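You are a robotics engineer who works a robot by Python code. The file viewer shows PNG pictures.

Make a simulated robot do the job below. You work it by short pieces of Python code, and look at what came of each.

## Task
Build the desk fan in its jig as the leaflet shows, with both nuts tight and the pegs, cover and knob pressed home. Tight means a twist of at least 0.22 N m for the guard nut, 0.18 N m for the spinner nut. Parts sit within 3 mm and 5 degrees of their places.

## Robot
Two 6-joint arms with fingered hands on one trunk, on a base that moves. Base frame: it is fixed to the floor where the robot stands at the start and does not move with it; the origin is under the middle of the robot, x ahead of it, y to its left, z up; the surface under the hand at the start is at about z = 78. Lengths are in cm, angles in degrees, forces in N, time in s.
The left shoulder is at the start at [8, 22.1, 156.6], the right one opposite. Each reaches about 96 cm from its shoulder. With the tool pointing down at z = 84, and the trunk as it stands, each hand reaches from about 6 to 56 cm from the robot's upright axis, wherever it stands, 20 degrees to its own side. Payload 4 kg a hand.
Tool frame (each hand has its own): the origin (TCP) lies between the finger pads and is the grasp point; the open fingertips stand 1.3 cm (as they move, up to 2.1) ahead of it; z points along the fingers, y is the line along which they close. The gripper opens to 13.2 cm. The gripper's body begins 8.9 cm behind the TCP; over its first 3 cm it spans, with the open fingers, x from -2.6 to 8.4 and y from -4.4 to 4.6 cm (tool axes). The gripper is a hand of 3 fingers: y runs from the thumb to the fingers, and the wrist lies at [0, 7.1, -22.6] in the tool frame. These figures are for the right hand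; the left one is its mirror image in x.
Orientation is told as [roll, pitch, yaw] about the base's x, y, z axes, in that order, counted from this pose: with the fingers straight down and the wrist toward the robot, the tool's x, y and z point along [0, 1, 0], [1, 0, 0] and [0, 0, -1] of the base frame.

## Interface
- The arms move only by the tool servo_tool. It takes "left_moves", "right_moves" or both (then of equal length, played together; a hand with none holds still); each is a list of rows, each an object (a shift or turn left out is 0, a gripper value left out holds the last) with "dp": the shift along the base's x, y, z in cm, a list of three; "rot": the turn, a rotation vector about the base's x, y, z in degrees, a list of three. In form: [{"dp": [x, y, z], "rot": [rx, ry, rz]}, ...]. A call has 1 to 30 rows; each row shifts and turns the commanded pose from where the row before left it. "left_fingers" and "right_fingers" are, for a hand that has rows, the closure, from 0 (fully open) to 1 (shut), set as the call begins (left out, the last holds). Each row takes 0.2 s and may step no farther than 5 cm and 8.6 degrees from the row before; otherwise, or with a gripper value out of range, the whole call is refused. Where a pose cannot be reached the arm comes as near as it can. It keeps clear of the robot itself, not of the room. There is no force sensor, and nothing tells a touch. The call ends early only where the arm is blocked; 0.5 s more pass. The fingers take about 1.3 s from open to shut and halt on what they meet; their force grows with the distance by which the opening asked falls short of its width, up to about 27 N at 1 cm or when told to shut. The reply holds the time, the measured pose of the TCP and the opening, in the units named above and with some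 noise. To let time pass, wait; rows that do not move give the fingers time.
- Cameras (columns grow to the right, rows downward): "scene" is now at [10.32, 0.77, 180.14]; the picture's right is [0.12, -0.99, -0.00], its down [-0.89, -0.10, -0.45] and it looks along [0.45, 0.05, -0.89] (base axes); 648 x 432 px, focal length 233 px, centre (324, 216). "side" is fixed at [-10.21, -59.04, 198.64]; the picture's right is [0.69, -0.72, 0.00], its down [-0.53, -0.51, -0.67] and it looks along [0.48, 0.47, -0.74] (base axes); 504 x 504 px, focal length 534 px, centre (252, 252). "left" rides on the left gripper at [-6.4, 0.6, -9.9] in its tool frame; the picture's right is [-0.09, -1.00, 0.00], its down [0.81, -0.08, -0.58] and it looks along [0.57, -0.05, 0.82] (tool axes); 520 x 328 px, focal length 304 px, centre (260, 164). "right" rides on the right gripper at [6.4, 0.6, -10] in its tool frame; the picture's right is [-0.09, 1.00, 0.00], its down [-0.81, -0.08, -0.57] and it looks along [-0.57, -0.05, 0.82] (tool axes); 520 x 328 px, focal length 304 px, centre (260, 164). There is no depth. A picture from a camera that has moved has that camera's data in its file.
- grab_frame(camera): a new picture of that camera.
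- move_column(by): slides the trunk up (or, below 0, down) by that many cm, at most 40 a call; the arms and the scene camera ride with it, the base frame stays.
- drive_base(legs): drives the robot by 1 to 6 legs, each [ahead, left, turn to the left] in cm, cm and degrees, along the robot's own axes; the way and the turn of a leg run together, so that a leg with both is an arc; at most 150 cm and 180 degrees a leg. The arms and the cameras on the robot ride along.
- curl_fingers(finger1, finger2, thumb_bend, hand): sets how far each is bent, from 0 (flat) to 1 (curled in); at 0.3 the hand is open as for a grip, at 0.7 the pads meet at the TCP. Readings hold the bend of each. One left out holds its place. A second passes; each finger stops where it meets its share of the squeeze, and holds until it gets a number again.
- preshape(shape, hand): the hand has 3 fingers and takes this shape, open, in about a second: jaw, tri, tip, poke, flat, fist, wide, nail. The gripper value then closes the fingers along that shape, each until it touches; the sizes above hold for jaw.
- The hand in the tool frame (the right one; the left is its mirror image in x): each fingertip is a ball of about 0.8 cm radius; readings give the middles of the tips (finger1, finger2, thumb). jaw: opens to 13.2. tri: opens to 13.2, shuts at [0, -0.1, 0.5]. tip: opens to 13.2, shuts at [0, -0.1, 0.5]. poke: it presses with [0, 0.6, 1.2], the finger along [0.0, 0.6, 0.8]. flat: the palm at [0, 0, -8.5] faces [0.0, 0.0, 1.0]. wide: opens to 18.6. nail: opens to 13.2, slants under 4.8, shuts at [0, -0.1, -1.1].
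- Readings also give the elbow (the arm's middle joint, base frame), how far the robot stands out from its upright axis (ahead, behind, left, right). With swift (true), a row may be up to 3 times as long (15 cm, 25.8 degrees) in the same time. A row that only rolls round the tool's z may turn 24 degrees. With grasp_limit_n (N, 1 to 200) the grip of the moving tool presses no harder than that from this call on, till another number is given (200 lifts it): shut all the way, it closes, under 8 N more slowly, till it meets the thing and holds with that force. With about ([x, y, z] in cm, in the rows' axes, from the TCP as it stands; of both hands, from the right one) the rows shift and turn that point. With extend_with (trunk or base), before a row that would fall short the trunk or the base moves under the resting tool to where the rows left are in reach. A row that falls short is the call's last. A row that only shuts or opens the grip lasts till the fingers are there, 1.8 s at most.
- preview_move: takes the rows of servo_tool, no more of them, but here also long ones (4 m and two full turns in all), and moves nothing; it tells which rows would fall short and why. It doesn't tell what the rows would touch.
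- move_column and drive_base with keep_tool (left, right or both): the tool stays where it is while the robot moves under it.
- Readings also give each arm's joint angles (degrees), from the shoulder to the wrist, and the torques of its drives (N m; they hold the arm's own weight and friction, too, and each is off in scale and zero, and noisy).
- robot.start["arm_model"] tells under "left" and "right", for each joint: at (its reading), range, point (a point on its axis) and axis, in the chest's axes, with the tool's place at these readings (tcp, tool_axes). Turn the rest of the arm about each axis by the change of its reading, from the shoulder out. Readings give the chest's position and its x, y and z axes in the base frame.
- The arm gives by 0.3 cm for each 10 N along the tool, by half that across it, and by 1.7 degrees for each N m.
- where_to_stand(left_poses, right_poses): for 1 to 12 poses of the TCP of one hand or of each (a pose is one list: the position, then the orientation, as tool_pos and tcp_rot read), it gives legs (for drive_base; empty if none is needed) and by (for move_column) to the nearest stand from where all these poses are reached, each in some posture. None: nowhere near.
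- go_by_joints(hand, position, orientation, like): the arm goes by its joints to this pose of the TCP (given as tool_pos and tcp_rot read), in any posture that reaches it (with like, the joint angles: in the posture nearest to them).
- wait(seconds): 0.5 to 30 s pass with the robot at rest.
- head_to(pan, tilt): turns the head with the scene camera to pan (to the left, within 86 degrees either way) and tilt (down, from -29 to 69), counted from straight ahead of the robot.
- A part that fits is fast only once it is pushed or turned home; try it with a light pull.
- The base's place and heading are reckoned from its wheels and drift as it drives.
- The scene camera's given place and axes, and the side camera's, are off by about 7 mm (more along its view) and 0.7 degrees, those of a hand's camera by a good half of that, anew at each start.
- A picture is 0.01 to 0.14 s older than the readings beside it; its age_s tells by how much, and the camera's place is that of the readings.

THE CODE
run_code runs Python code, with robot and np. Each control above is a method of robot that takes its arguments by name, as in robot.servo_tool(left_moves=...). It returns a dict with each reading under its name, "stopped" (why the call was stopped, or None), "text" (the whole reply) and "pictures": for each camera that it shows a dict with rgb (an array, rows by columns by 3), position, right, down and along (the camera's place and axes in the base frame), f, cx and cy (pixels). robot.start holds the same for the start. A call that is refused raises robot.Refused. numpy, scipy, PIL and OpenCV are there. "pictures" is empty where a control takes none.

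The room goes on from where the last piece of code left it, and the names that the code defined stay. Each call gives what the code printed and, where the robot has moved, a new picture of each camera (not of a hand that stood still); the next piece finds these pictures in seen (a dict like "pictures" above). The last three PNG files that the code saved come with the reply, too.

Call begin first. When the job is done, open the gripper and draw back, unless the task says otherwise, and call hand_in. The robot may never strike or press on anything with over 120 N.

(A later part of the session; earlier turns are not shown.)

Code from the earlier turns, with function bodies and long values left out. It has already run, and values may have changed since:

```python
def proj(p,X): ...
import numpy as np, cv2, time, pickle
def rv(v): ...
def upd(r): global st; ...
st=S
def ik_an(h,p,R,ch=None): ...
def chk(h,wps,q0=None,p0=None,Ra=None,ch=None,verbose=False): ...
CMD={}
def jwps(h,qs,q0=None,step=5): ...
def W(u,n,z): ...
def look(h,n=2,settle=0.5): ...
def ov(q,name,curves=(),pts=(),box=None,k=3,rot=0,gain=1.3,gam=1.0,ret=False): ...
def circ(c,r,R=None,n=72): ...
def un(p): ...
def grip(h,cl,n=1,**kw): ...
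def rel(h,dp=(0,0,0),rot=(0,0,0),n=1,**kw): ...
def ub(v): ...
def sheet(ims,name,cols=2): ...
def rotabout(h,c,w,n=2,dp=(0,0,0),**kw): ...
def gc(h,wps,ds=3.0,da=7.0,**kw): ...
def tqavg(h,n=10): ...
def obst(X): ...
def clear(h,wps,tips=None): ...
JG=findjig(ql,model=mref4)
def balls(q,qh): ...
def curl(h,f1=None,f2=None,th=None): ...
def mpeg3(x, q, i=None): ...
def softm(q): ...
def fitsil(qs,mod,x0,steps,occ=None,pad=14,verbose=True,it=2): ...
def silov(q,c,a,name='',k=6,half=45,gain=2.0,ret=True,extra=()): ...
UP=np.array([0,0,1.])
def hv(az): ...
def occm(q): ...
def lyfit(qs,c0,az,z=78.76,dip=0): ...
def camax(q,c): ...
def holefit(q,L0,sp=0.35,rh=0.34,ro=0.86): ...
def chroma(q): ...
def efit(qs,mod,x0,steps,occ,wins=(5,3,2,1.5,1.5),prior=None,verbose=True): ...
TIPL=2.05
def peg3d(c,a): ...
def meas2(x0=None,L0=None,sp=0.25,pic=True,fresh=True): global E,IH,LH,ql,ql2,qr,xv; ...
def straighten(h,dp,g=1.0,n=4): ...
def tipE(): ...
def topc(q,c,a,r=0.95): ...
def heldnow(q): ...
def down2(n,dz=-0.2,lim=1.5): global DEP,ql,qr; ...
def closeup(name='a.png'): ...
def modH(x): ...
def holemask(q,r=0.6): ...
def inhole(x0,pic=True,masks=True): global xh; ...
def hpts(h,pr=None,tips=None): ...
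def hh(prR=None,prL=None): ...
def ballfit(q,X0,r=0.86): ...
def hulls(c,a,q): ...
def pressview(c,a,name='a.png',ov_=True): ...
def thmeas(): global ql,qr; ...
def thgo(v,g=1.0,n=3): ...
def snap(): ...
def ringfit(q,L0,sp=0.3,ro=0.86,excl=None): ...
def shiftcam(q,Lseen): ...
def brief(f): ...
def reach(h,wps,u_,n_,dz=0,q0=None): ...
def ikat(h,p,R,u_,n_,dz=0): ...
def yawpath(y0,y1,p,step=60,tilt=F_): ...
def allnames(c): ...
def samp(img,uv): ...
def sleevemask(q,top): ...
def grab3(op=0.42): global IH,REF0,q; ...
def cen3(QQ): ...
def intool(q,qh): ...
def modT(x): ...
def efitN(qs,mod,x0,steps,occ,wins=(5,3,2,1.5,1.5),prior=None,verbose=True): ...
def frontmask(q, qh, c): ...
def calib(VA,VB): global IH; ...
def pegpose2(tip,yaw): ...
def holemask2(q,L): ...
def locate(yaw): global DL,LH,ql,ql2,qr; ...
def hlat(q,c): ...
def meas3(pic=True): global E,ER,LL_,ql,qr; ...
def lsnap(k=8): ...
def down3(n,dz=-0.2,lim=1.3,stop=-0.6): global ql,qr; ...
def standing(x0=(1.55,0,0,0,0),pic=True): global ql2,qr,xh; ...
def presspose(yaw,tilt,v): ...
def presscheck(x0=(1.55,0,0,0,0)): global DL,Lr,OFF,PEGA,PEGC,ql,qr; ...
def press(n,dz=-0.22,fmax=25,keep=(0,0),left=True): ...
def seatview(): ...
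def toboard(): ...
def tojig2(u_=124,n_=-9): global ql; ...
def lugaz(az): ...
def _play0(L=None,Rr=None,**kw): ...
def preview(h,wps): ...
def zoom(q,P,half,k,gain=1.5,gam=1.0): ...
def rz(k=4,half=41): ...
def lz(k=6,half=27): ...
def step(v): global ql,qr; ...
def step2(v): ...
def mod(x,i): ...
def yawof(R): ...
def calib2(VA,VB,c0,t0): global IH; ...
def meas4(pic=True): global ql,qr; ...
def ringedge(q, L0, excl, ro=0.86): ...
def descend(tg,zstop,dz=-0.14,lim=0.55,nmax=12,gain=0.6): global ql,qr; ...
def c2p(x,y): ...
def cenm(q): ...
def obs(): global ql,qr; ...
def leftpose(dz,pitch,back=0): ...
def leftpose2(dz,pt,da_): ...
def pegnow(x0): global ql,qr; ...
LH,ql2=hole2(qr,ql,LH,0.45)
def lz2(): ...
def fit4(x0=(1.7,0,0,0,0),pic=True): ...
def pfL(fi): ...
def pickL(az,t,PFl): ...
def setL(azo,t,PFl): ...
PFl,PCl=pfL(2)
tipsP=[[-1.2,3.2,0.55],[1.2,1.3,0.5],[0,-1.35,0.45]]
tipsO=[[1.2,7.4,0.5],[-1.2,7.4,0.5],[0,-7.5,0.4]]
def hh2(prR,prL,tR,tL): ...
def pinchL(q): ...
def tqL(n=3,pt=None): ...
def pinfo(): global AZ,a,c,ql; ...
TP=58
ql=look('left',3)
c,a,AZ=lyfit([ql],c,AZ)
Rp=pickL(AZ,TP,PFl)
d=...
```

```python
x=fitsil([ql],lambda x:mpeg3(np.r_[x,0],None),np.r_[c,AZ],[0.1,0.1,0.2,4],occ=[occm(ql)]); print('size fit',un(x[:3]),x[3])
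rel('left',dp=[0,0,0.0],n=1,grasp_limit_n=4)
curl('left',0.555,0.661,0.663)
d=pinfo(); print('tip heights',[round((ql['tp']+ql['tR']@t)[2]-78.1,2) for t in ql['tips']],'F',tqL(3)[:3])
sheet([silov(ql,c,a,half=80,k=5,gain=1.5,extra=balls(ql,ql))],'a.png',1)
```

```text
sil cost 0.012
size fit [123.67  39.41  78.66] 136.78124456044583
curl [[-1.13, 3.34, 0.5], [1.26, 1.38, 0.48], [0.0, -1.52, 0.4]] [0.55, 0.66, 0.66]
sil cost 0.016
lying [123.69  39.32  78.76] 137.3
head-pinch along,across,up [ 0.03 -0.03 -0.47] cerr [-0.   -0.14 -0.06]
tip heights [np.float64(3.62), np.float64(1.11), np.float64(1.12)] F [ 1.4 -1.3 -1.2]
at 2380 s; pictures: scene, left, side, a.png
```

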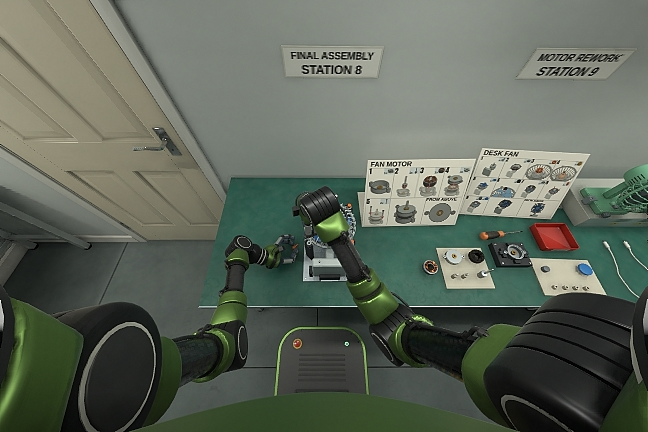

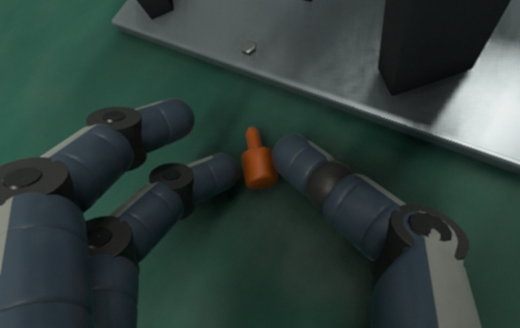

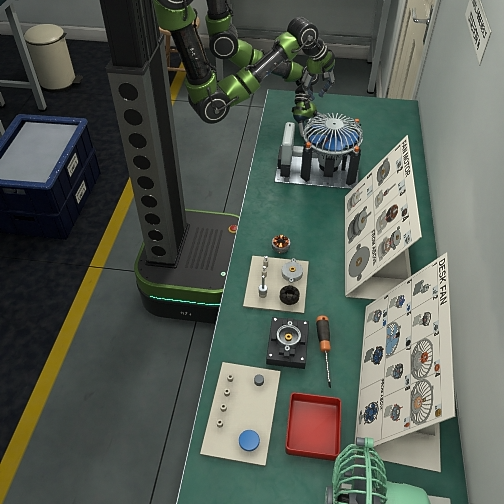

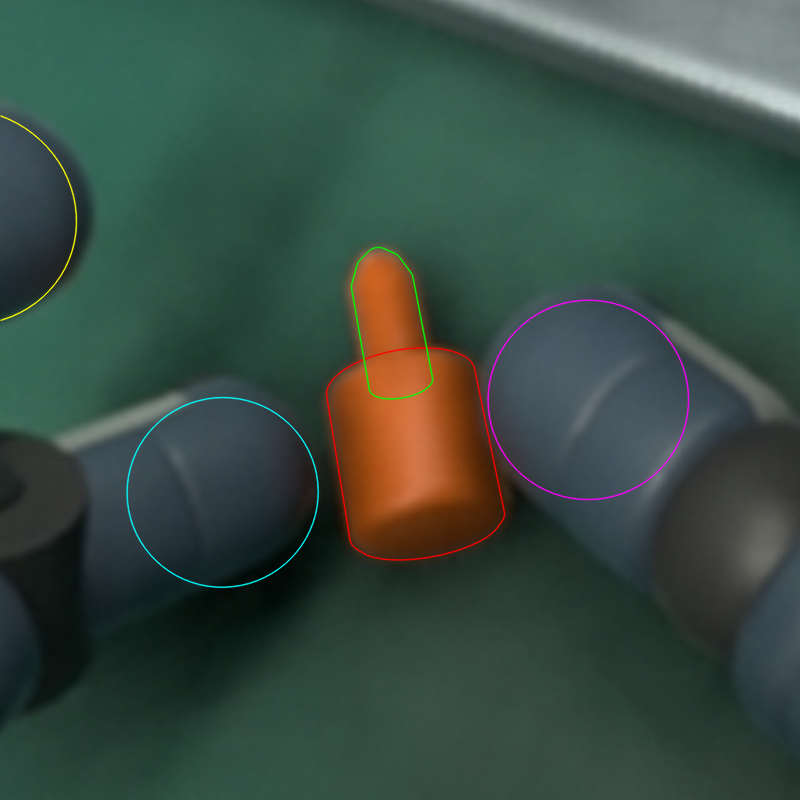

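```python
p,R=CMD['left']; pw=p+R@PCl
# raise the thumb side (at az+90)
ax=np.cross(hv(AZ+90),UP); 
rotabout('left',pw,ax*3.0,n=2,dp=[0,0,-0.15])
d=pinfo(); print('tip heights',[round((ql['tp']+ql['tR']@t)[2]-78.1,2) for t in ql['tips']],'F',tqL(3)[:3])
rel('left',dp=np.r_[0.5*d[:2],-0.12],n=1)
d=pinfo(); print('tip heights',[round((ql['tp']+ql['tR']@t)[2]-78.1,2) for t in ql['tips']],'F',tqL(3)[:3])
sheet([silov(ql,c,a,half=80,k=5,gain=1.5,extra=balls(ql,ql))],'a.png',1)
```

```text
sil cost 0.020
lying [123.71  39.32  78.76] 137.3
head-pinch along,across,up [-0.14 -0.07 -0.22] cerr [ 0.05  0.09 -0.17]
tip heights [np.float64(3.24), np.float64(0.77), np.float64(0.95)] F [ 2.9 -0.8 -2.7]
sil cost 0.026
lying [123.66  39.38  78.76] 137.3
head-pinch along,across,up [ 0.01 -0.02 -0.24] cerr [-0.05 -0.01 -0.07]
tip heights [np.float64(3.26), np.float64(0.79), np.float64(0.95)] F [ 4.6 -1.8 -7.4]
at 2386 s; pictures: scene, left, side, a.png
```

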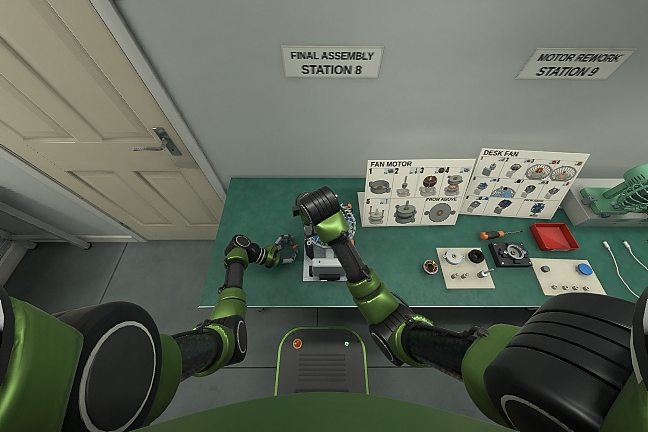

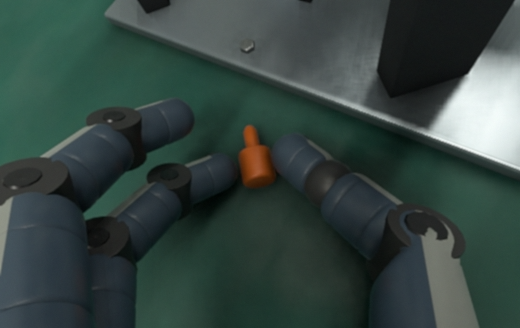

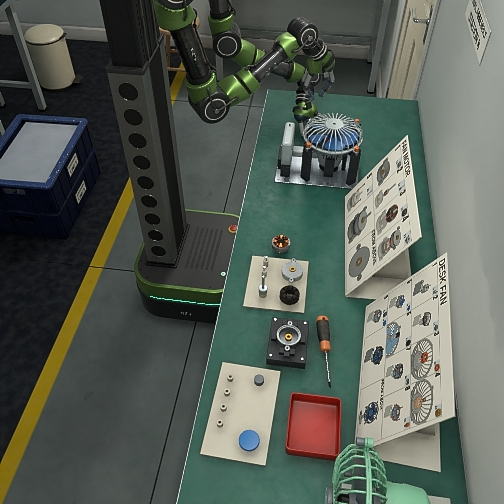

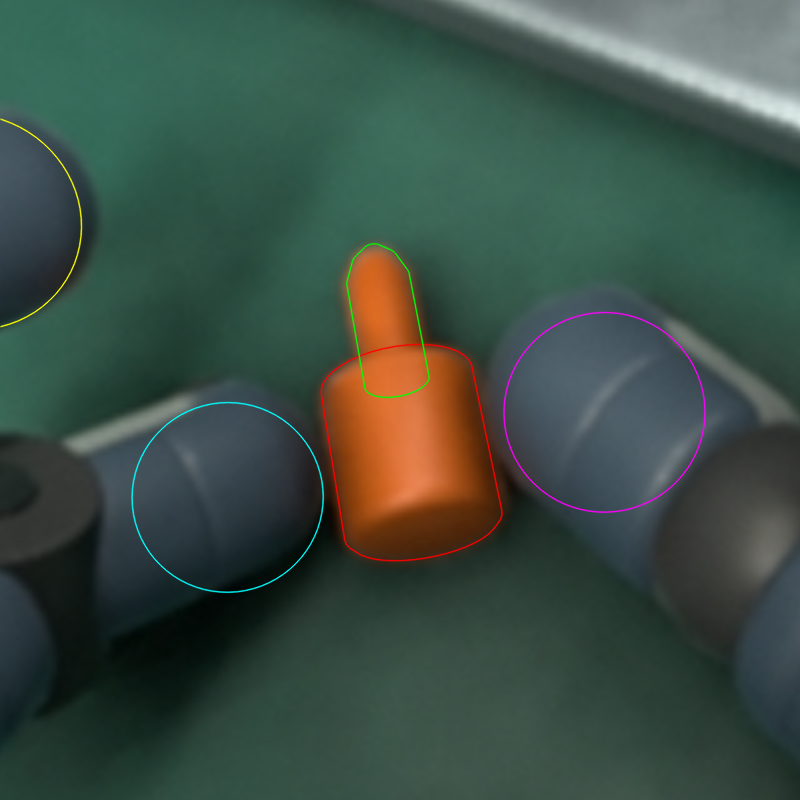

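```python
rel('left',dp=[0,0,0.14],n=1); print('F',tqL(3)[:3])
curl('left',None,0.685,0.687); upd(robot.wait(seconds=1.0))
d=pinfo(); print(np.round(ql['tips'],2),st['left_bend'],'tip heights',[round((ql['tp']+ql['tR']@t)[2]-78.1,2) for t in ql['tips']],'F',tqL(3)[:3])
def cenL(q):
    m=softm(q).copy(); uv=proj(q,pinchL(q)); yy,xx=np.mgrid[:328,:520]
    m=m*(((xx-uv[0])**2+(yy-uv[1])**2)<60**2); return np.round([(m*xx).sum()/m.sum(),(m*yy).sum()/m.sum(),m.sum()],2)
A=[silov(ql,c,a,half=80,k=4,gain=1.5,extra=balls(ql,ql))]; print(cenL(ql))
rel('left',dp=[0,0,1.0],n=4); ql=look('left',3); print(cenL(ql),np.round(ql['tips'],2))
A.append(zoom(ql,pinchL(ql),80,4,1.5)); sheet(A,'a.png',2)
```

```text
F [ 1.7 -1.2 -2.1]
curl [[-1.13, 3.34, 0.5], [1.29, 1.3, 0.56], [-0.02, -1.32, 0.38]] [0.55, 0.67, 0.68]
sil cost 0.040
lying [123.78  39.49  78.76] 142.6
head-pinch along,across,up [ 0.03  0.1  -0.35] cerr [ 0.12 -0.07 -0.12]
[[-1.13  3.34  0.5 ]
 [ 1.29  1.3   0.56]
 [-0.02 -1.32  0.38]] [0.55, 0.67, 0.68] tip heights [np.float64(3.37), np.float64(0.81), np.float64(1.17)] F [ 2.6 -0.7 -2.4]
[ 253.03  162.39 1436.88]
[ 253.06  162.69 1434.61] [[-1.13  3.34  0.5 ]
 [ 1.29  1.3   0.56]
 [-0.02 -1.32  0.38]]
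at 2394 s; pictures: scene, left, side, a.png
```

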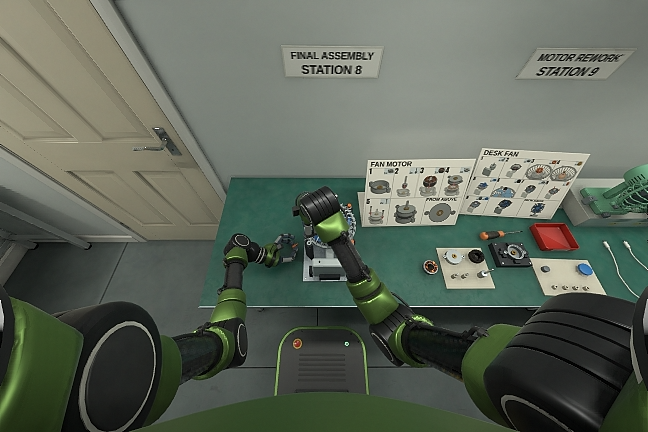

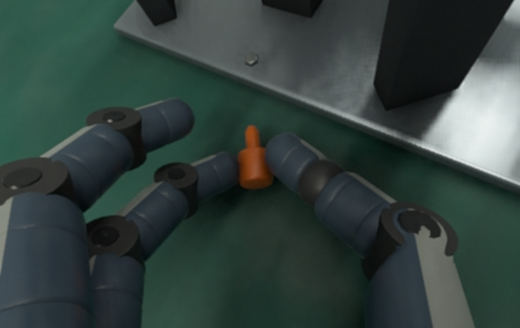

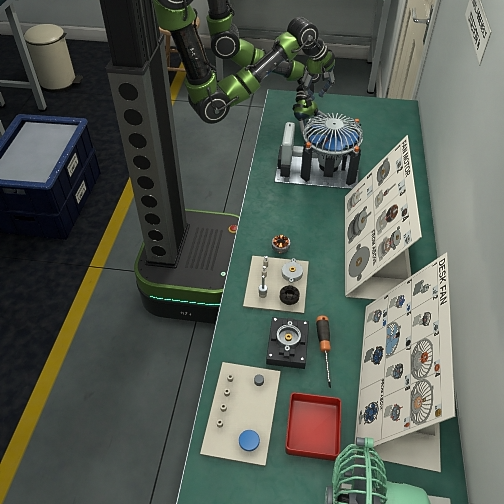

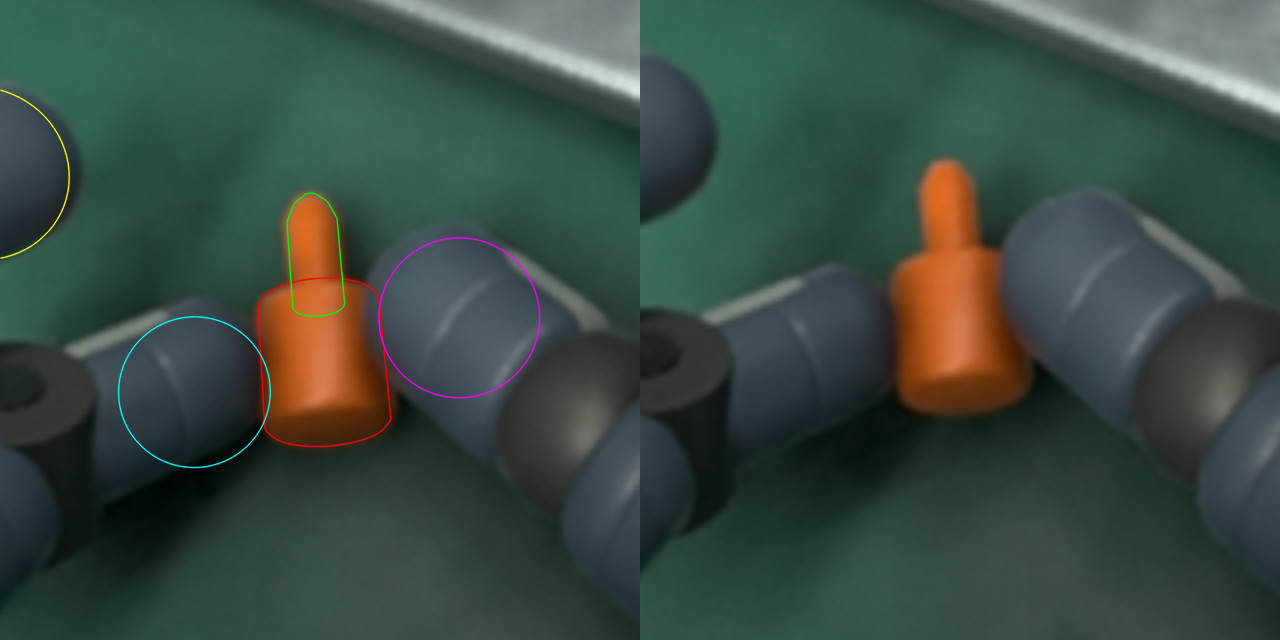

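```python
upd(robot.wait(seconds=4)); ql=look('left',2); print(cenL(ql))
rel('left',dp=hv(AZ+180)*2+[0,0,3.0],n=4); ql=look('left',2); print(cenL(ql))
PW=presspose(205,10,(-1.0,-1.5,9.0)); print(un(PW[0]),chk('right',[PW]),hh2(PW,None,tipsO,tipsP))
AZO=324
Rs=setL(AZO,90-TP,PFl)
stage=(LH+hv(AZO)*5+[0,0,2.5]-Rs@PCl,Rs)
qs1=ik_an('left',*stage)[0]; print(np.round(qs1))
mid=(W(131,32,88)-Rp@PCl,Rp); mid2=(W(131,30,90)-Rs@PCl,Rs)
qa_=ik_an('left',*mid)[0]; qb_=ik_an('left',*mid2)[0]; print(np.round(qa_),np.round(qb_))
w=[mid]+[(W(131,31,89)-P[1]@PCl,P[1]) for P in jwps('left',[qb_],q0=qa_,step=10)]+[(W(128,28,94.7)-Rs@PCl,Rs),stage]
for P in w: 
    X,r_=hpts('left',P); print(un(P[0]),'obst %.1f'%(obst(X)-r_).min(),'hh',hh2(PW,P,tipsO,tipsP)[0])
print(chk('left',w))
```

```text
[ 253.05  162.63 1430.96]
[ 253.15  162.07 1383.94]
[112.77  27.19 100.37] (np.float64(0.0), np.float64(6.6), array([ -44.,  -14.,    0.,  129.,  -16.,  -68., -161.])) (np.float64(11.9), (np.int64(9), np.int64(13)))
[ -11.  -26.    0.  123.    0.  -38. -146.]
[  28.  -11.    0.   96.   44. -113.  -22.] [ 18. -29.   0. 117.  41. -40. 165.]
[130.92  31.77  88.72] obst 8.8 hh 16.6
[130.87  30.85  89.74] obst 9.7 hh 15.3
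[130.83  30.94  89.74] obst 9.7 hh 13.9
[130.81  31.03  89.74] obst 9.7 hh 12.8
[130.82  31.11  89.73] obst 9.7 hh 11.9
[130.84  31.19  89.72] obst 9.6 hh 11.5
[130.89  31.26  89.71] obst 9.6 hh 11.4
[130.95  31.32  89.69] obst 8.8 hh 10.9
[131.02  31.36  89.67] obst 8.1 hh 10.2
[131.11  31.38  89.65] obst 7.6 hh 9.7
[131.2   31.38  89.63] obst 7.4 hh 9.4
[131.3   31.37  89.6 ] obst 7.4 hh 9.5
[131.39  31.33  89.56] obst 7.7 hh 9.9
[131.48  31.28  89.52] obst 8.2 hh 10.4
[131.56  31.21  89.47] obst 8.9 hh 11.2
[131.63  31.13  89.42] obst 9.2 hh 12.2
[131.68  31.04  89.35] obst 8.9 hh 13.2
[131.71  30.94  89.28] obst 8.7 hh 14.3
[131.72  30.84  89.19] obst 8.5 hh 15.5
[131.71  30.75  89.1 ] obst 8.3 hh 16.6
[128.71  27.75  94.8 ] obst 10.8 hh 13.6
[121.68  32.26  94.88] obst 3.2 hh 6.2
(np.float64(3.79), np.float64(0.0), array([  1., -28.,   0., 119.,  41., -32., 172.]))
at 2400 s; pictures: scene, left, side
```

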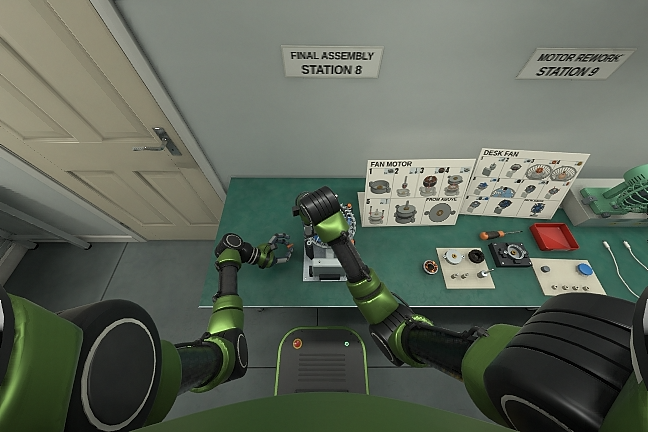

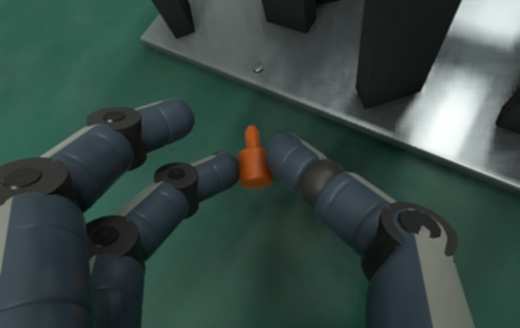

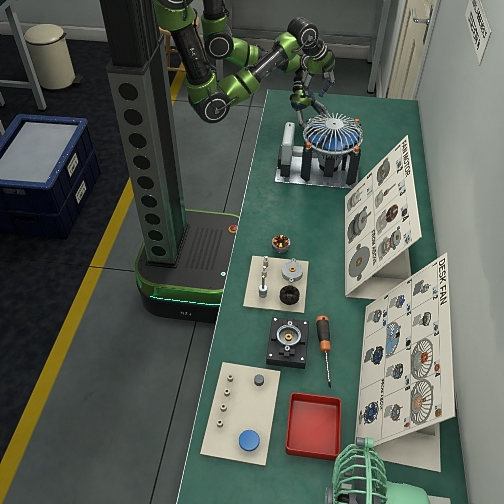

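```python
mid=(W(128,36,89)-Rp@PCl,Rp); qa_=ik_an('left',*mid)[0]
stage=(LH+hv(AZO)*6+[0,0,3.0]-Rs@PCl,Rs); qs1=ik_an('left',*stage)[0]; print(np.round(qa_),np.round(qs1))
w=[mid]+jwps('left',[qs1],q0=qa_,step=10)
for P in w: 
    X,r_=hpts('left',P); print(un(P[0]+P[1]@PCl),'obst %.1f'%(obst(X)-r_).min(),'hh',hh2(PW,P,tipsO,tipsP)[0])
print(chk('left',w)); preview('left',w)
print('right',clear('right',[(CMD['right'][0]+[0,0,1],PW[1]),PW],tipsO))
```

```text
[  20.   -7.    0.   94.   47. -108.  -14.] [  -9.  -27.    0.  125.    3.  -38. -149.]
[128.  36.  89.] obst 6.5 hh 12.5
[126.92  36.74  89.72] obst 5.0 hh 11.6
[125.76  37.13  90.53] obst 3.6 hh 11.0
[124.55  37.19  91.33] obst 2.7 hh 10.4
[123.33  36.94  92.08] obst 2.2 hh 8.3
[122.16  36.42  92.7 ] obst 1.4 hh 6.4
[121.1   35.69  93.16] obst 1.2 hh 5.1
[120.22  34.83  93.45] obst 1.3 hh 4.7
[119.58  33.92  93.59] obst 1.3 hh 4.8
[119.22  33.06  93.62] obst 1.6 hh 4.7
[119.18  32.34  93.61] obst 1.7 hh 5.3
[119.45  31.82  93.66] obst 2.0 hh 6.1
[120.01  31.57  93.88] obst 2.9 hh 6.9
[120.81  31.6   94.38] obst 3.5 hh 7.5
[121.77  31.92  95.28] obst 4.4 hh 7.2
(np.float64(0.0), np.float64(6.8), array([  -9.,  -27.,    0.,  125.,    3.,  -38., -149.]))
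every row is in reach
left fingertips at the last pose, as now bent (base frame): [[115.6, 49.6, 93.5], [115.6, 46.8, 95.0], [118.3, 46.2, 95.2]]
right 3.6
at 2400 s; pictures: scene, side
```

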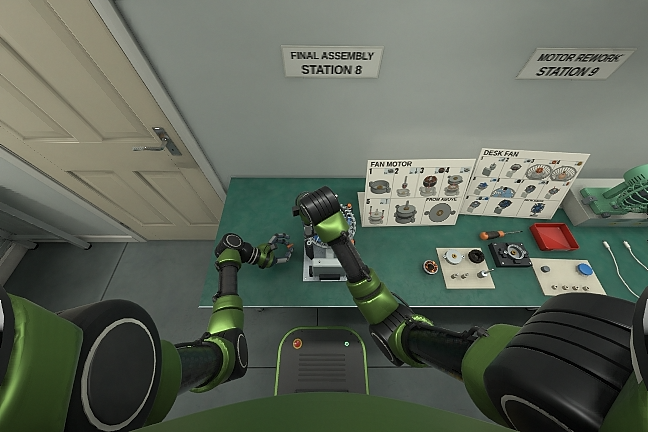

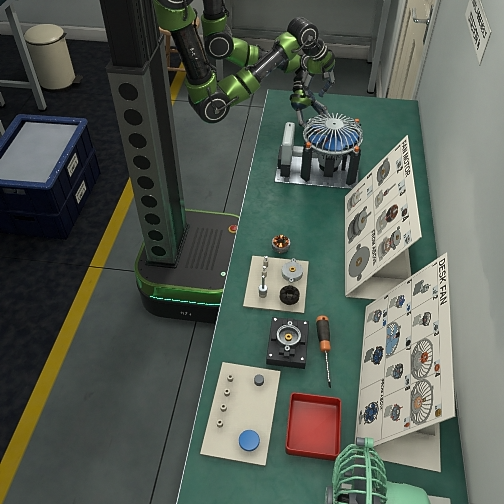

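```python
n_=len(w)-1; A_,B_=W(128,36,89),stage[0]+Rs@PCl
w2=[]
for i,P in enumerate(w):
    s=i/n_; pos=A_+(B_-A_)*s**1.5; pos[2]=A_[2]+(B_[2]-A_[2])*s
    w2.append((pos-P[1]@PCl,P[1]))
cl=[(obst(hpts('left',P)[0])-hpts('left',P)[1]).min() for P in w2]; print(np.round(min(cl),1),min(hh2(PW,P,tipsO,tipsP)[0] for P in w2),chk('left',w2))
assert min(cl)>3 and chk('left',w2)[0]<0.05
grip('right',0.0,6,grasp_limit_n=200)
gc('right',[(CMD['right'][0]+[0,0,1],PW[1]),PW],ds=1.5,da=4)
gc('left',w2,ds=1.5,da=5)
ql=look('left',3); qr=look('right',3); print(cenL(ql),np.round(ql['tips'],2))
sheet([zoom(ql,pinchL(ql),80,4,1.5),zoom(qr,pinchL(ql),80,4,1.5)],'a.png',2)
```

```text
4.3 7.2 (np.float64(0.0), np.float64(6.8), array([  -9.,  -27.,    0.,  125.,    3.,  -38., -149.]))
grip 0.0 open 13.14 [[1.11, 7.36, 0.48], [-1.28, 7.42, 0.55], [-0.01, -7.44, 0.43]] [0.3, 0.3, 0.3]
[ 253.65  161.8  1278.5 ] [[-1.13  3.34  0.5 ]
 [ 1.29  1.3   0.56]
 [-0.02 -1.32  0.38]]
at 2416 s; pictures: scene, right, left, side, a.png
```

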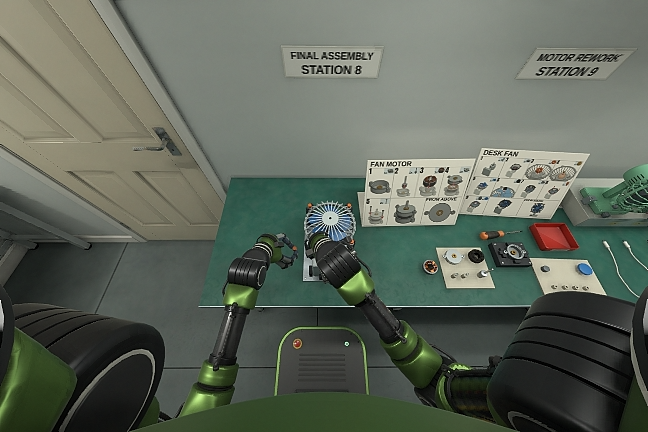

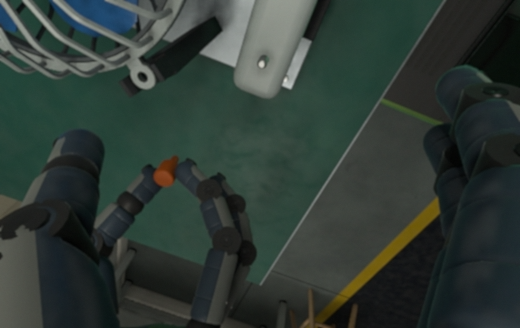

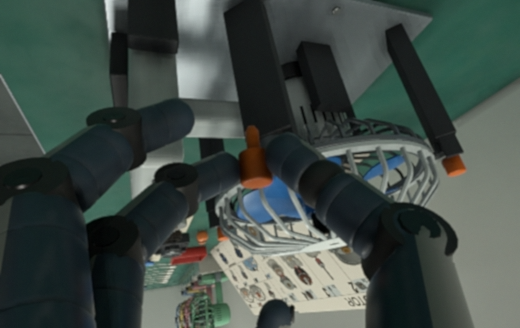

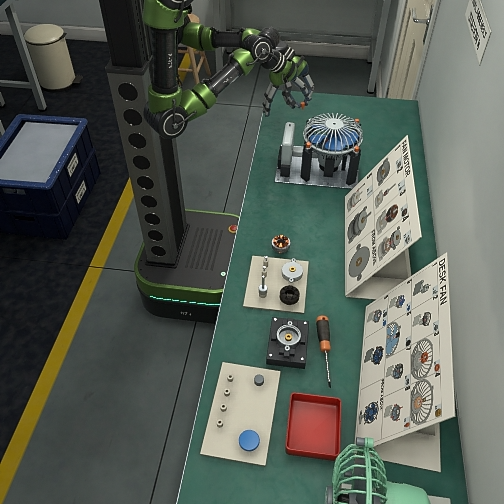

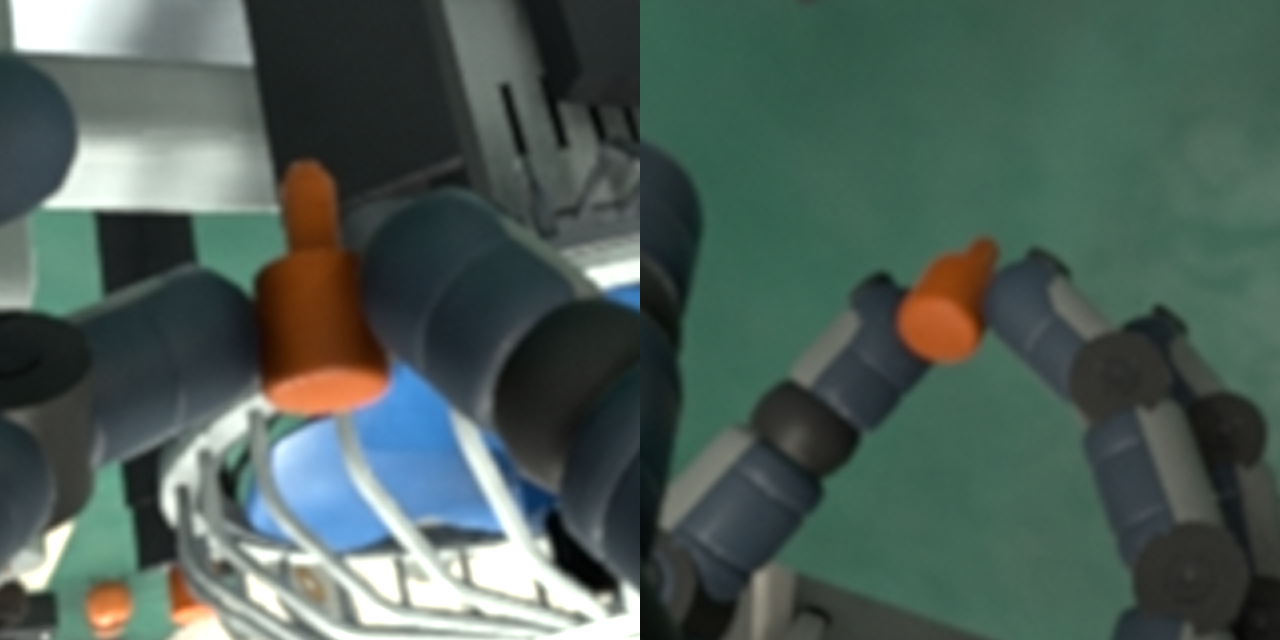

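```python
def calibL(c0,a0,pic=True,wins=(6,4,3,2,1.5,1.5)):
    global IHL
    qs=[intool(ql,ql),intool(qr,ql)]
    c0=np.array(c0); a0=np.array(a0)/np.linalg.norm(a0); b1=np.cross(a0,[0,1,0.]); b1/=np.linalg.norm(b1); b2=np.cross(a0,b1)
    ax_=camax(qs[1],c0)
    def mod(x,i):
        a=a0+x[3]*b1+x[4]*b2; a/=np.linalg.norm(a); c=x[:3]
        if i: c=c+ax_[0]*x[5]+ax_[1]*x[6]
        return c,a
    cw=ql['tp']+ql['tR']@c0
    occ=[frontmask(ql,ql,cw),frontmask(qr,ql,cw)&frontmask(qr,qr,cw)]
    x=efitN(qs,mod,np.r_[c0,0,0,0,0],[0.1,0.1,0.1,0.05,0.05,0.1,0.1],occ,wins=wins,prior=[0,0,0,0,0,3,3])
    IHL=mod(x,0); print(np.round(x,3),'axis world',ub(ql['tR']@IHL[1]))
    if pic: sheet([silov(q_,*mod(x,i),half=h_,k=k_,gain=1.5) for i,(q_,h_,k_) in enumerate(zip(qs,(55,33),(6,10)))],'a.png',2)
cW=pinchL(ql)+hv(AZO+180)*0.33
calibL(ql['tR'].T@(cW-ql['tp']),ql['tR'].T@(-UP),wins=(9,6,4,3,2,1.5,1.5))
```

```text
efit n [131, 70] mad 0.19 px
[ 0.89 -0.07  0.63  0.05  0.07 -0.1   0.05] axis world [ 0.07  0.05 -1.  ]
at 2416 s; pictures: a.png
```

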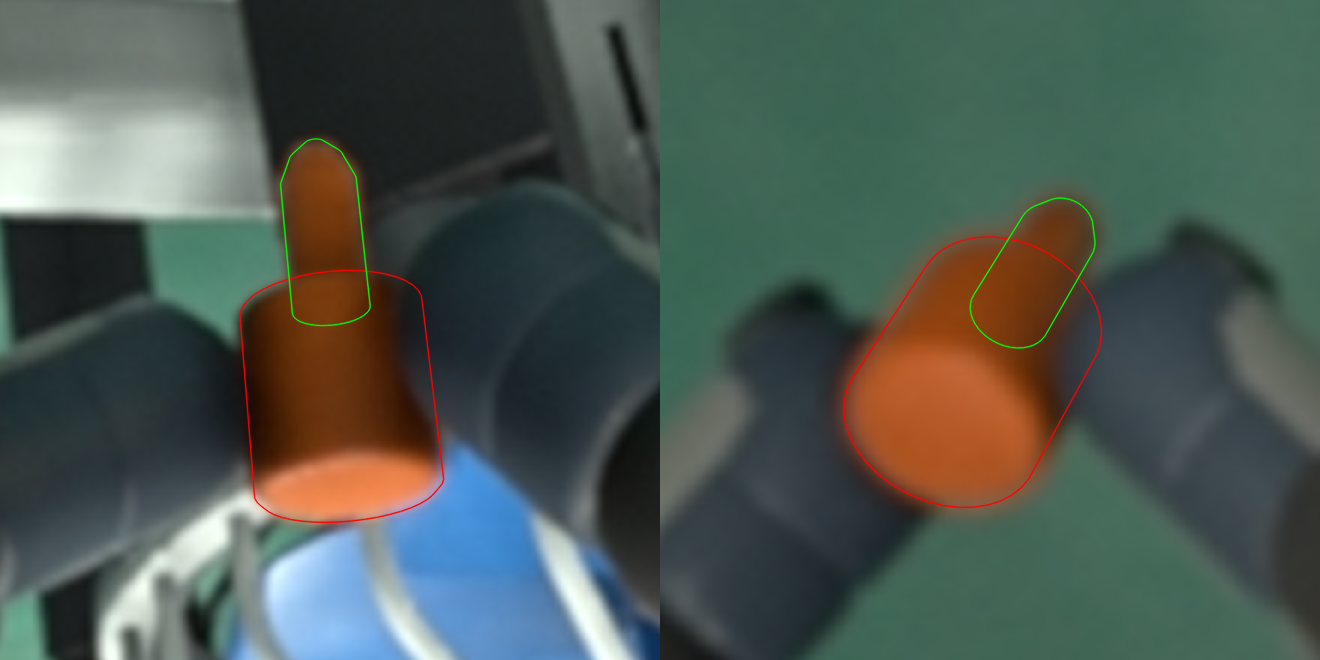

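```python
def pegposeL(tip,R0):
    a=R0@IHL[1]; R=rv(np.degrees(np.cross(a,-UP)))@R0
    return (tip-R@(IHL[0]+TIPL*IHL[1]),R)
Pf=pegposeL(LH+[0,0,-0.25],Rs); Rs2=Pf[1]
G=np.r_[JG[:2],0]
for t in ql['tips']:
    X=Pf[0]+Pf[1]@t; print(un(X),'rel',ub(X-LH),'r from axis %.2f'%np.linalg.norm((X-G)[:2]))
P1=pegposeL(LH+hv(AZO)*3+[0,0,1.6],Rs); P2=pegposeL(LH+[0,0,1.2],Rs)
print(chk('left',[P1,P2,Pf]),hh2(CMD['right'],P2,tipsO,ql['tips']))
gc('left',[P1,P2],ds=0.8,da=3)
ql=look('left',4); qr=look('right',4); print(cenL(ql))
sheet([ov(q_,'',curves=[circ(LH,0.86),circ(LH,0.34)],box=tuple(np.r_[proj(q_,LH+[0,0,1.3])-h_,proj(q_,LH+[0,0,1.3])+h_].astype(int)),k=k_,gain=1.5,ret=True) for q_,h_,k_ in ((ql,80,4),(qr,53,6))],'a.png',2)
```

```text
[117.75  31.86  92.61] rel [ 0.83 -3.59  0.32] r from axis 14.28
[116.25  34.19  94.15] rel [-0.67 -1.26  1.87] r from axis 11.53
[118.13  36.44  93.99] rel [1.21 0.99 1.71] r from axis 11.29
(np.float64(0.0), np.float64(24.2), array([ -15.,  -19.,    0.,  117.,   -1.,  -41., -139.])) (np.float64(2.7), (np.int64(10), np.int64(12)))
[ 253.51  163.19 1187.87]
at 2419 s; pictures: scene, left, side, a.png
```

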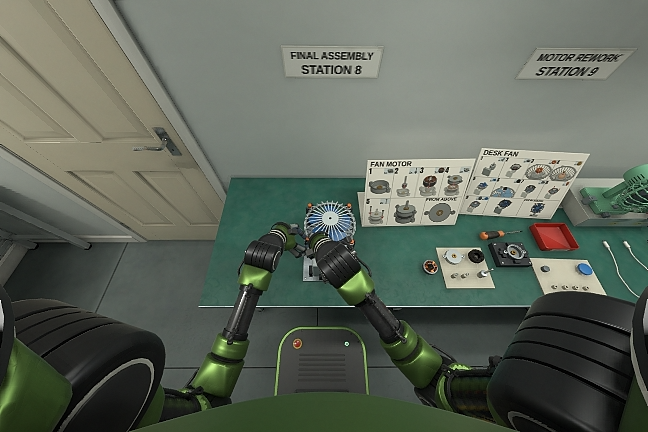

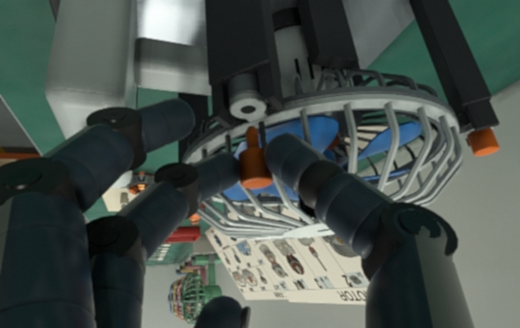

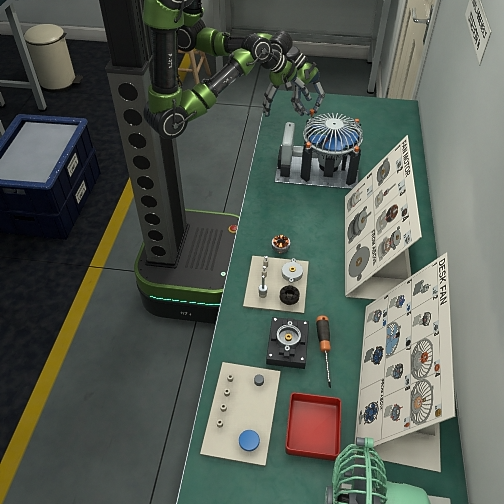

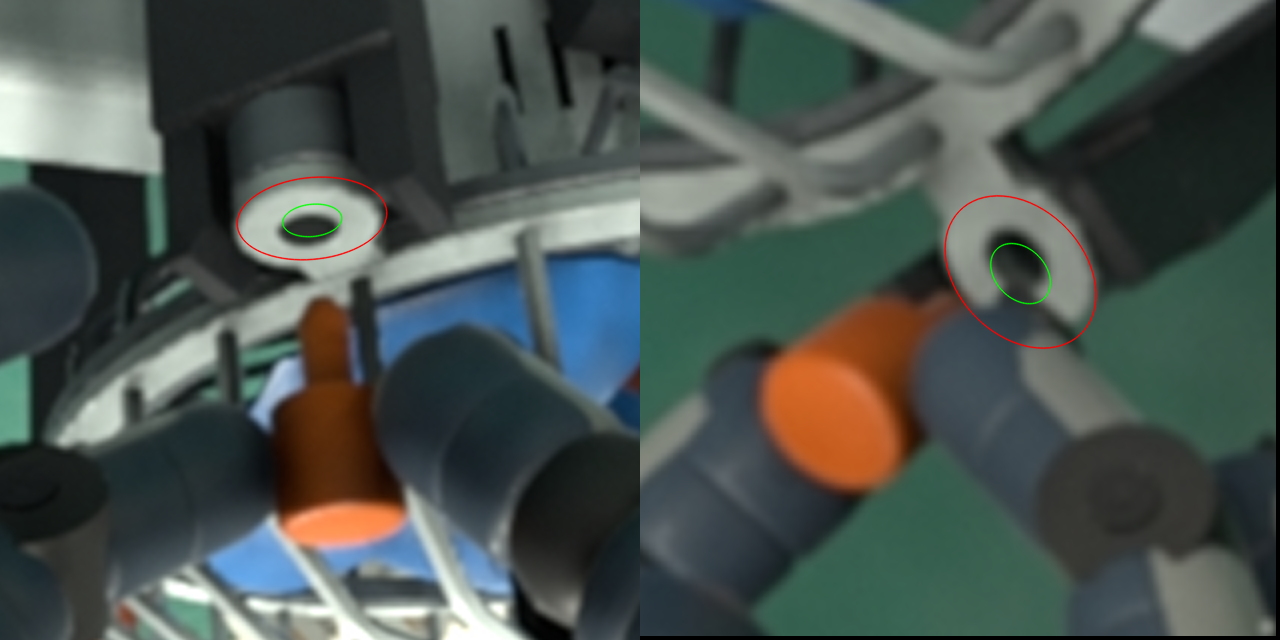

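```python
Lr_,sr=holefit(qr,LH,0.3); Ll_,sl=holefit(ql,LH,0.3); print(ub(Lr_-LH),sr,ub(Ll_-LH),sl)
HR=np.array(proj(qr,Lr_)); QR0=dict(qr); DLL=Ll_-LH
def measL(pic=True,fresh=True):
    global ql,qr,E
    if fresh:
        ql=look('left',3); r_=look('right',3); qr=dict(QR0); qr['rgb']=r_['rgb']
    c=ql['tp']+ql['tR']@IHL[0]; a=ql['tR']@IHL[1]; tip=c+TIPL*a
    Ll,sl=holefit(ql,LH+DLL,0.15)
    if sl<0.2: Ll=LH+DLL
    out=[];A=[];b=[]
    for q_,L_,oc in ((ql,Ll,frontmask(ql,ql,c)),(qr,Lr_,frontmask(qr,ql,c)&frontmask(qr,qr,c))):
        e1,e2=camax(q_,tip); off=L_-LH if q_ is qr else 0
        mod=lambda x,i:(c+off+e1*x[0]+e2*x[1],a)
        x=efitN([q_],mod,[0,0],[0.1,0.1],[oc&holemask2(q_,L_)],wins=(5,3,2,1.5),verbose=False)
        cc,_=mod(x,0); d=cc+TIPL*a-L_; A+=[e1,e2]; b+=[d@e1,d@e2]; out.append((q_,cc,L_,x))
    A=np.array(A); b=np.array(b); w_=np.array([1.5,1.5,1,1]); E=np.linalg.lstsq(A*w_[:,None],b*w_,rcond=None)[0]
    print('tip-hole',ub(E),'res',np.round(A@E-b,2),'kin',ub(tip-LH),'in-hand',np.round(out[0][3],2),'hole score %.2f'%sl,'lean %.1f'%np.degrees(np.arccos(-a[2])))
    if pic: sheet([silov(q_,cc,a,half=h_,k=k_,gain=1.6,extra=[circ(L_,0.86),circ(L_,0.34)]) for (q_,cc,L_,x),h_,k_ in zip(out,(66,41),(5,8))],'a.png',2)
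measL(fresh=False)
```

```text
[-0.14  0.08 -0.05] 0.4967107794036351 [-0.07 -0.01  0.09] 0.5811903527819803
tip-hole [ 0.22 -0.03  0.99] res [0.02 0.01 0.05 0.  ] kin [0.03 0.01 1.  ] in-hand [-0.02 -0.01] hole score 0.58 lean 0.3
at 2419 s; pictures: a.png
```

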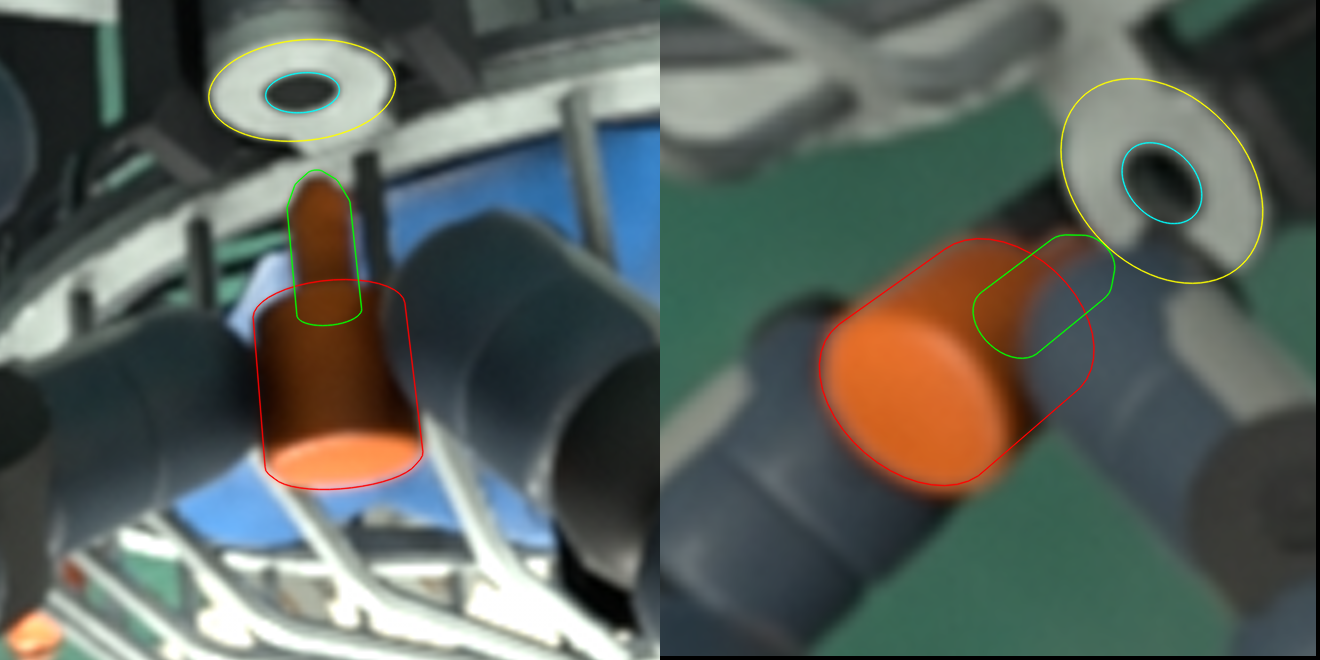

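```python
def stepL(dz,g=0.7):
    rel('left',dp=np.r_[-g*E[:2],dz],n=2); upd(robot.wait(seconds=0.5)); measL(False)
stepL(-0.35); stepL(-0.25,0.6); stepL(-(E[2]-0.15),0.5)
measL(fresh=False)
```

```text
tip-hole [ 0.07 -0.07  0.67] res [0.02 0.01 0.04 0.  ] kin [-0.13 -0.01  0.61] in-hand [-0.02 -0.01] hole score 0.56 lean 0.3
tip-hole [-0.02 -0.1   0.52] res [0.02 0.01 0.06 0.01] kin [-0.12 -0.04  0.48] in-hand [-0.02 -0.01] hole score 0.54 lean 0.3
tip-hole [-0.09 -0.02  0.09] res [0.02 0.01 0.04 0.  ] kin [-0.24  0.01  0.15] in-hand [-0.01 -0.01] hole score 0.54 lean 0.3
tip-hole [-0.09 -0.02  0.09] res [0.02 0.01 0.04 0.  ] kin [-0.24  0.01  0.15] in-hand [-0.01 -0.01] hole score 0.54 lean 0.3
at 2426 s; pictures: scene, left, side, a.png
```

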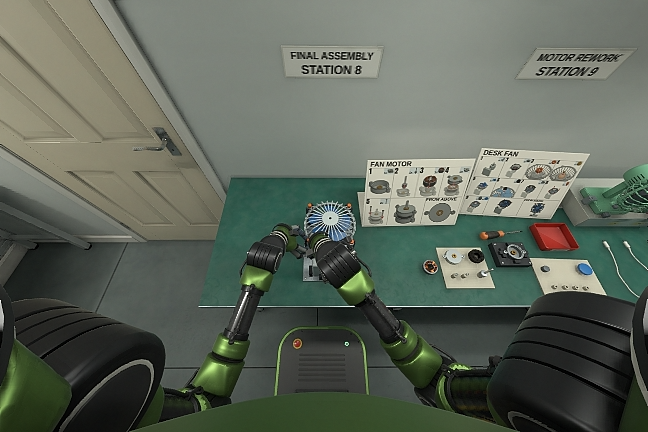

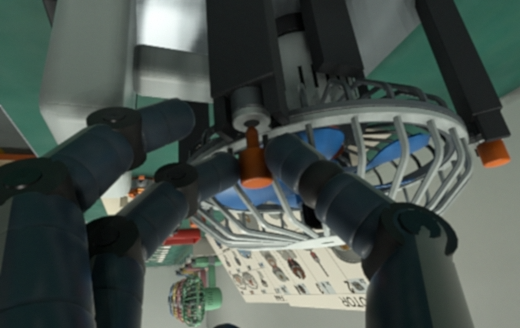

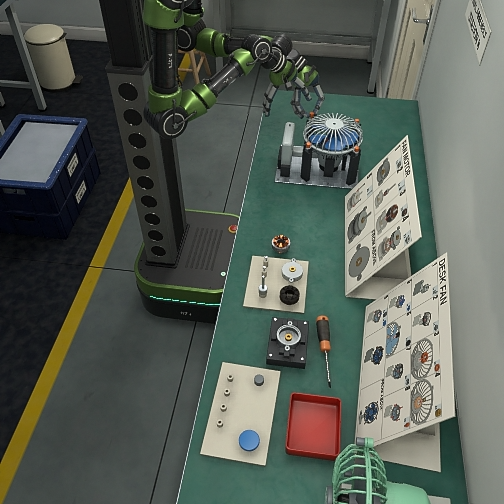

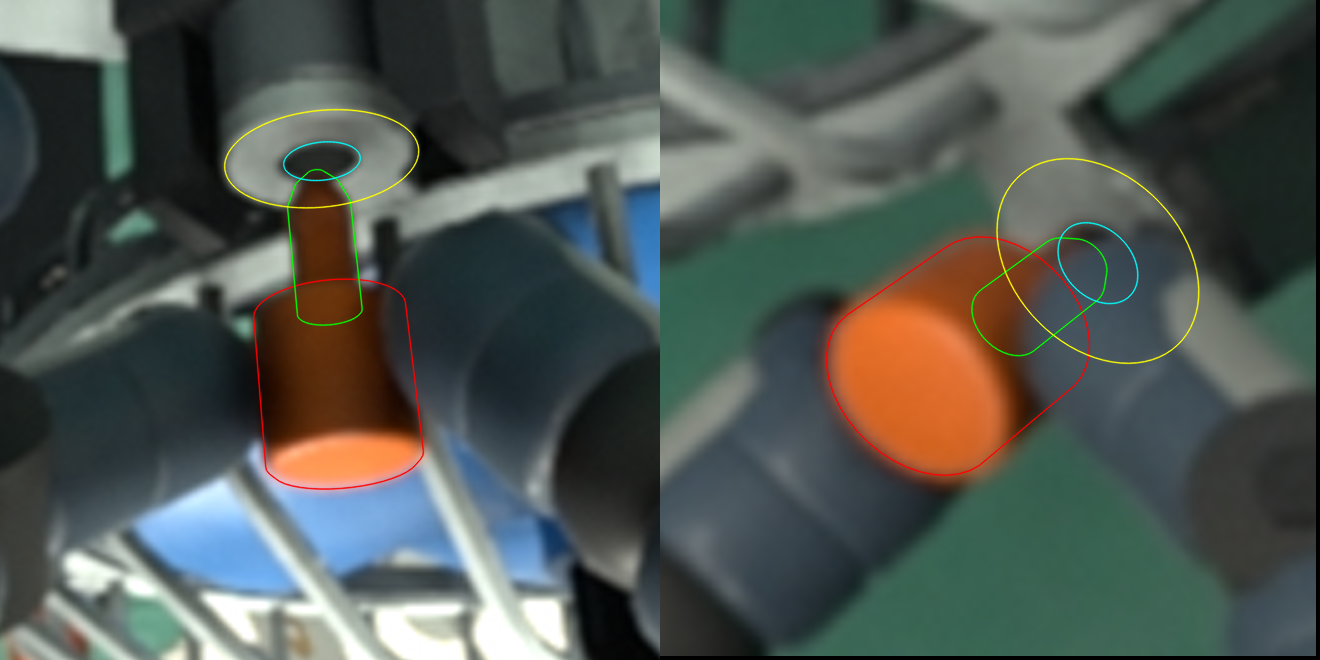

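```python
stepL(-0.13,0.7); print(cenL(ql))
stepL(-0.10,0.6); print(cenL(ql))
measL(fresh=False)
```

```text
tip-hole [-0.06 -0.01  0.01] res [0.01 0.01 0.03 0.  ] kin [-0.28  0.02  0.09] in-hand [-0.01 -0.01] hole score 0.54 lean 0.3
[ 253.56  162.95 1208.49]
tip-hole [ 0.04 -0.06 -0.09] res [0.02 0.01 0.05 0.  ] kin [-0.17  0.05 -0.13] in-hand [ 0.   -0.02] hole score 0.31 lean 0.3
[ 253.61  162.85 1211.98]
tip-hole [ 0.04 -0.06 -0.09] res [0.02 0.01 0.05 0.  ] kin [-0.17  0.05 -0.13] in-hand [ 0.   -0.02] hole score 0.31 lean 0.3
at 2430 s; pictures: scene, side, a.png
```

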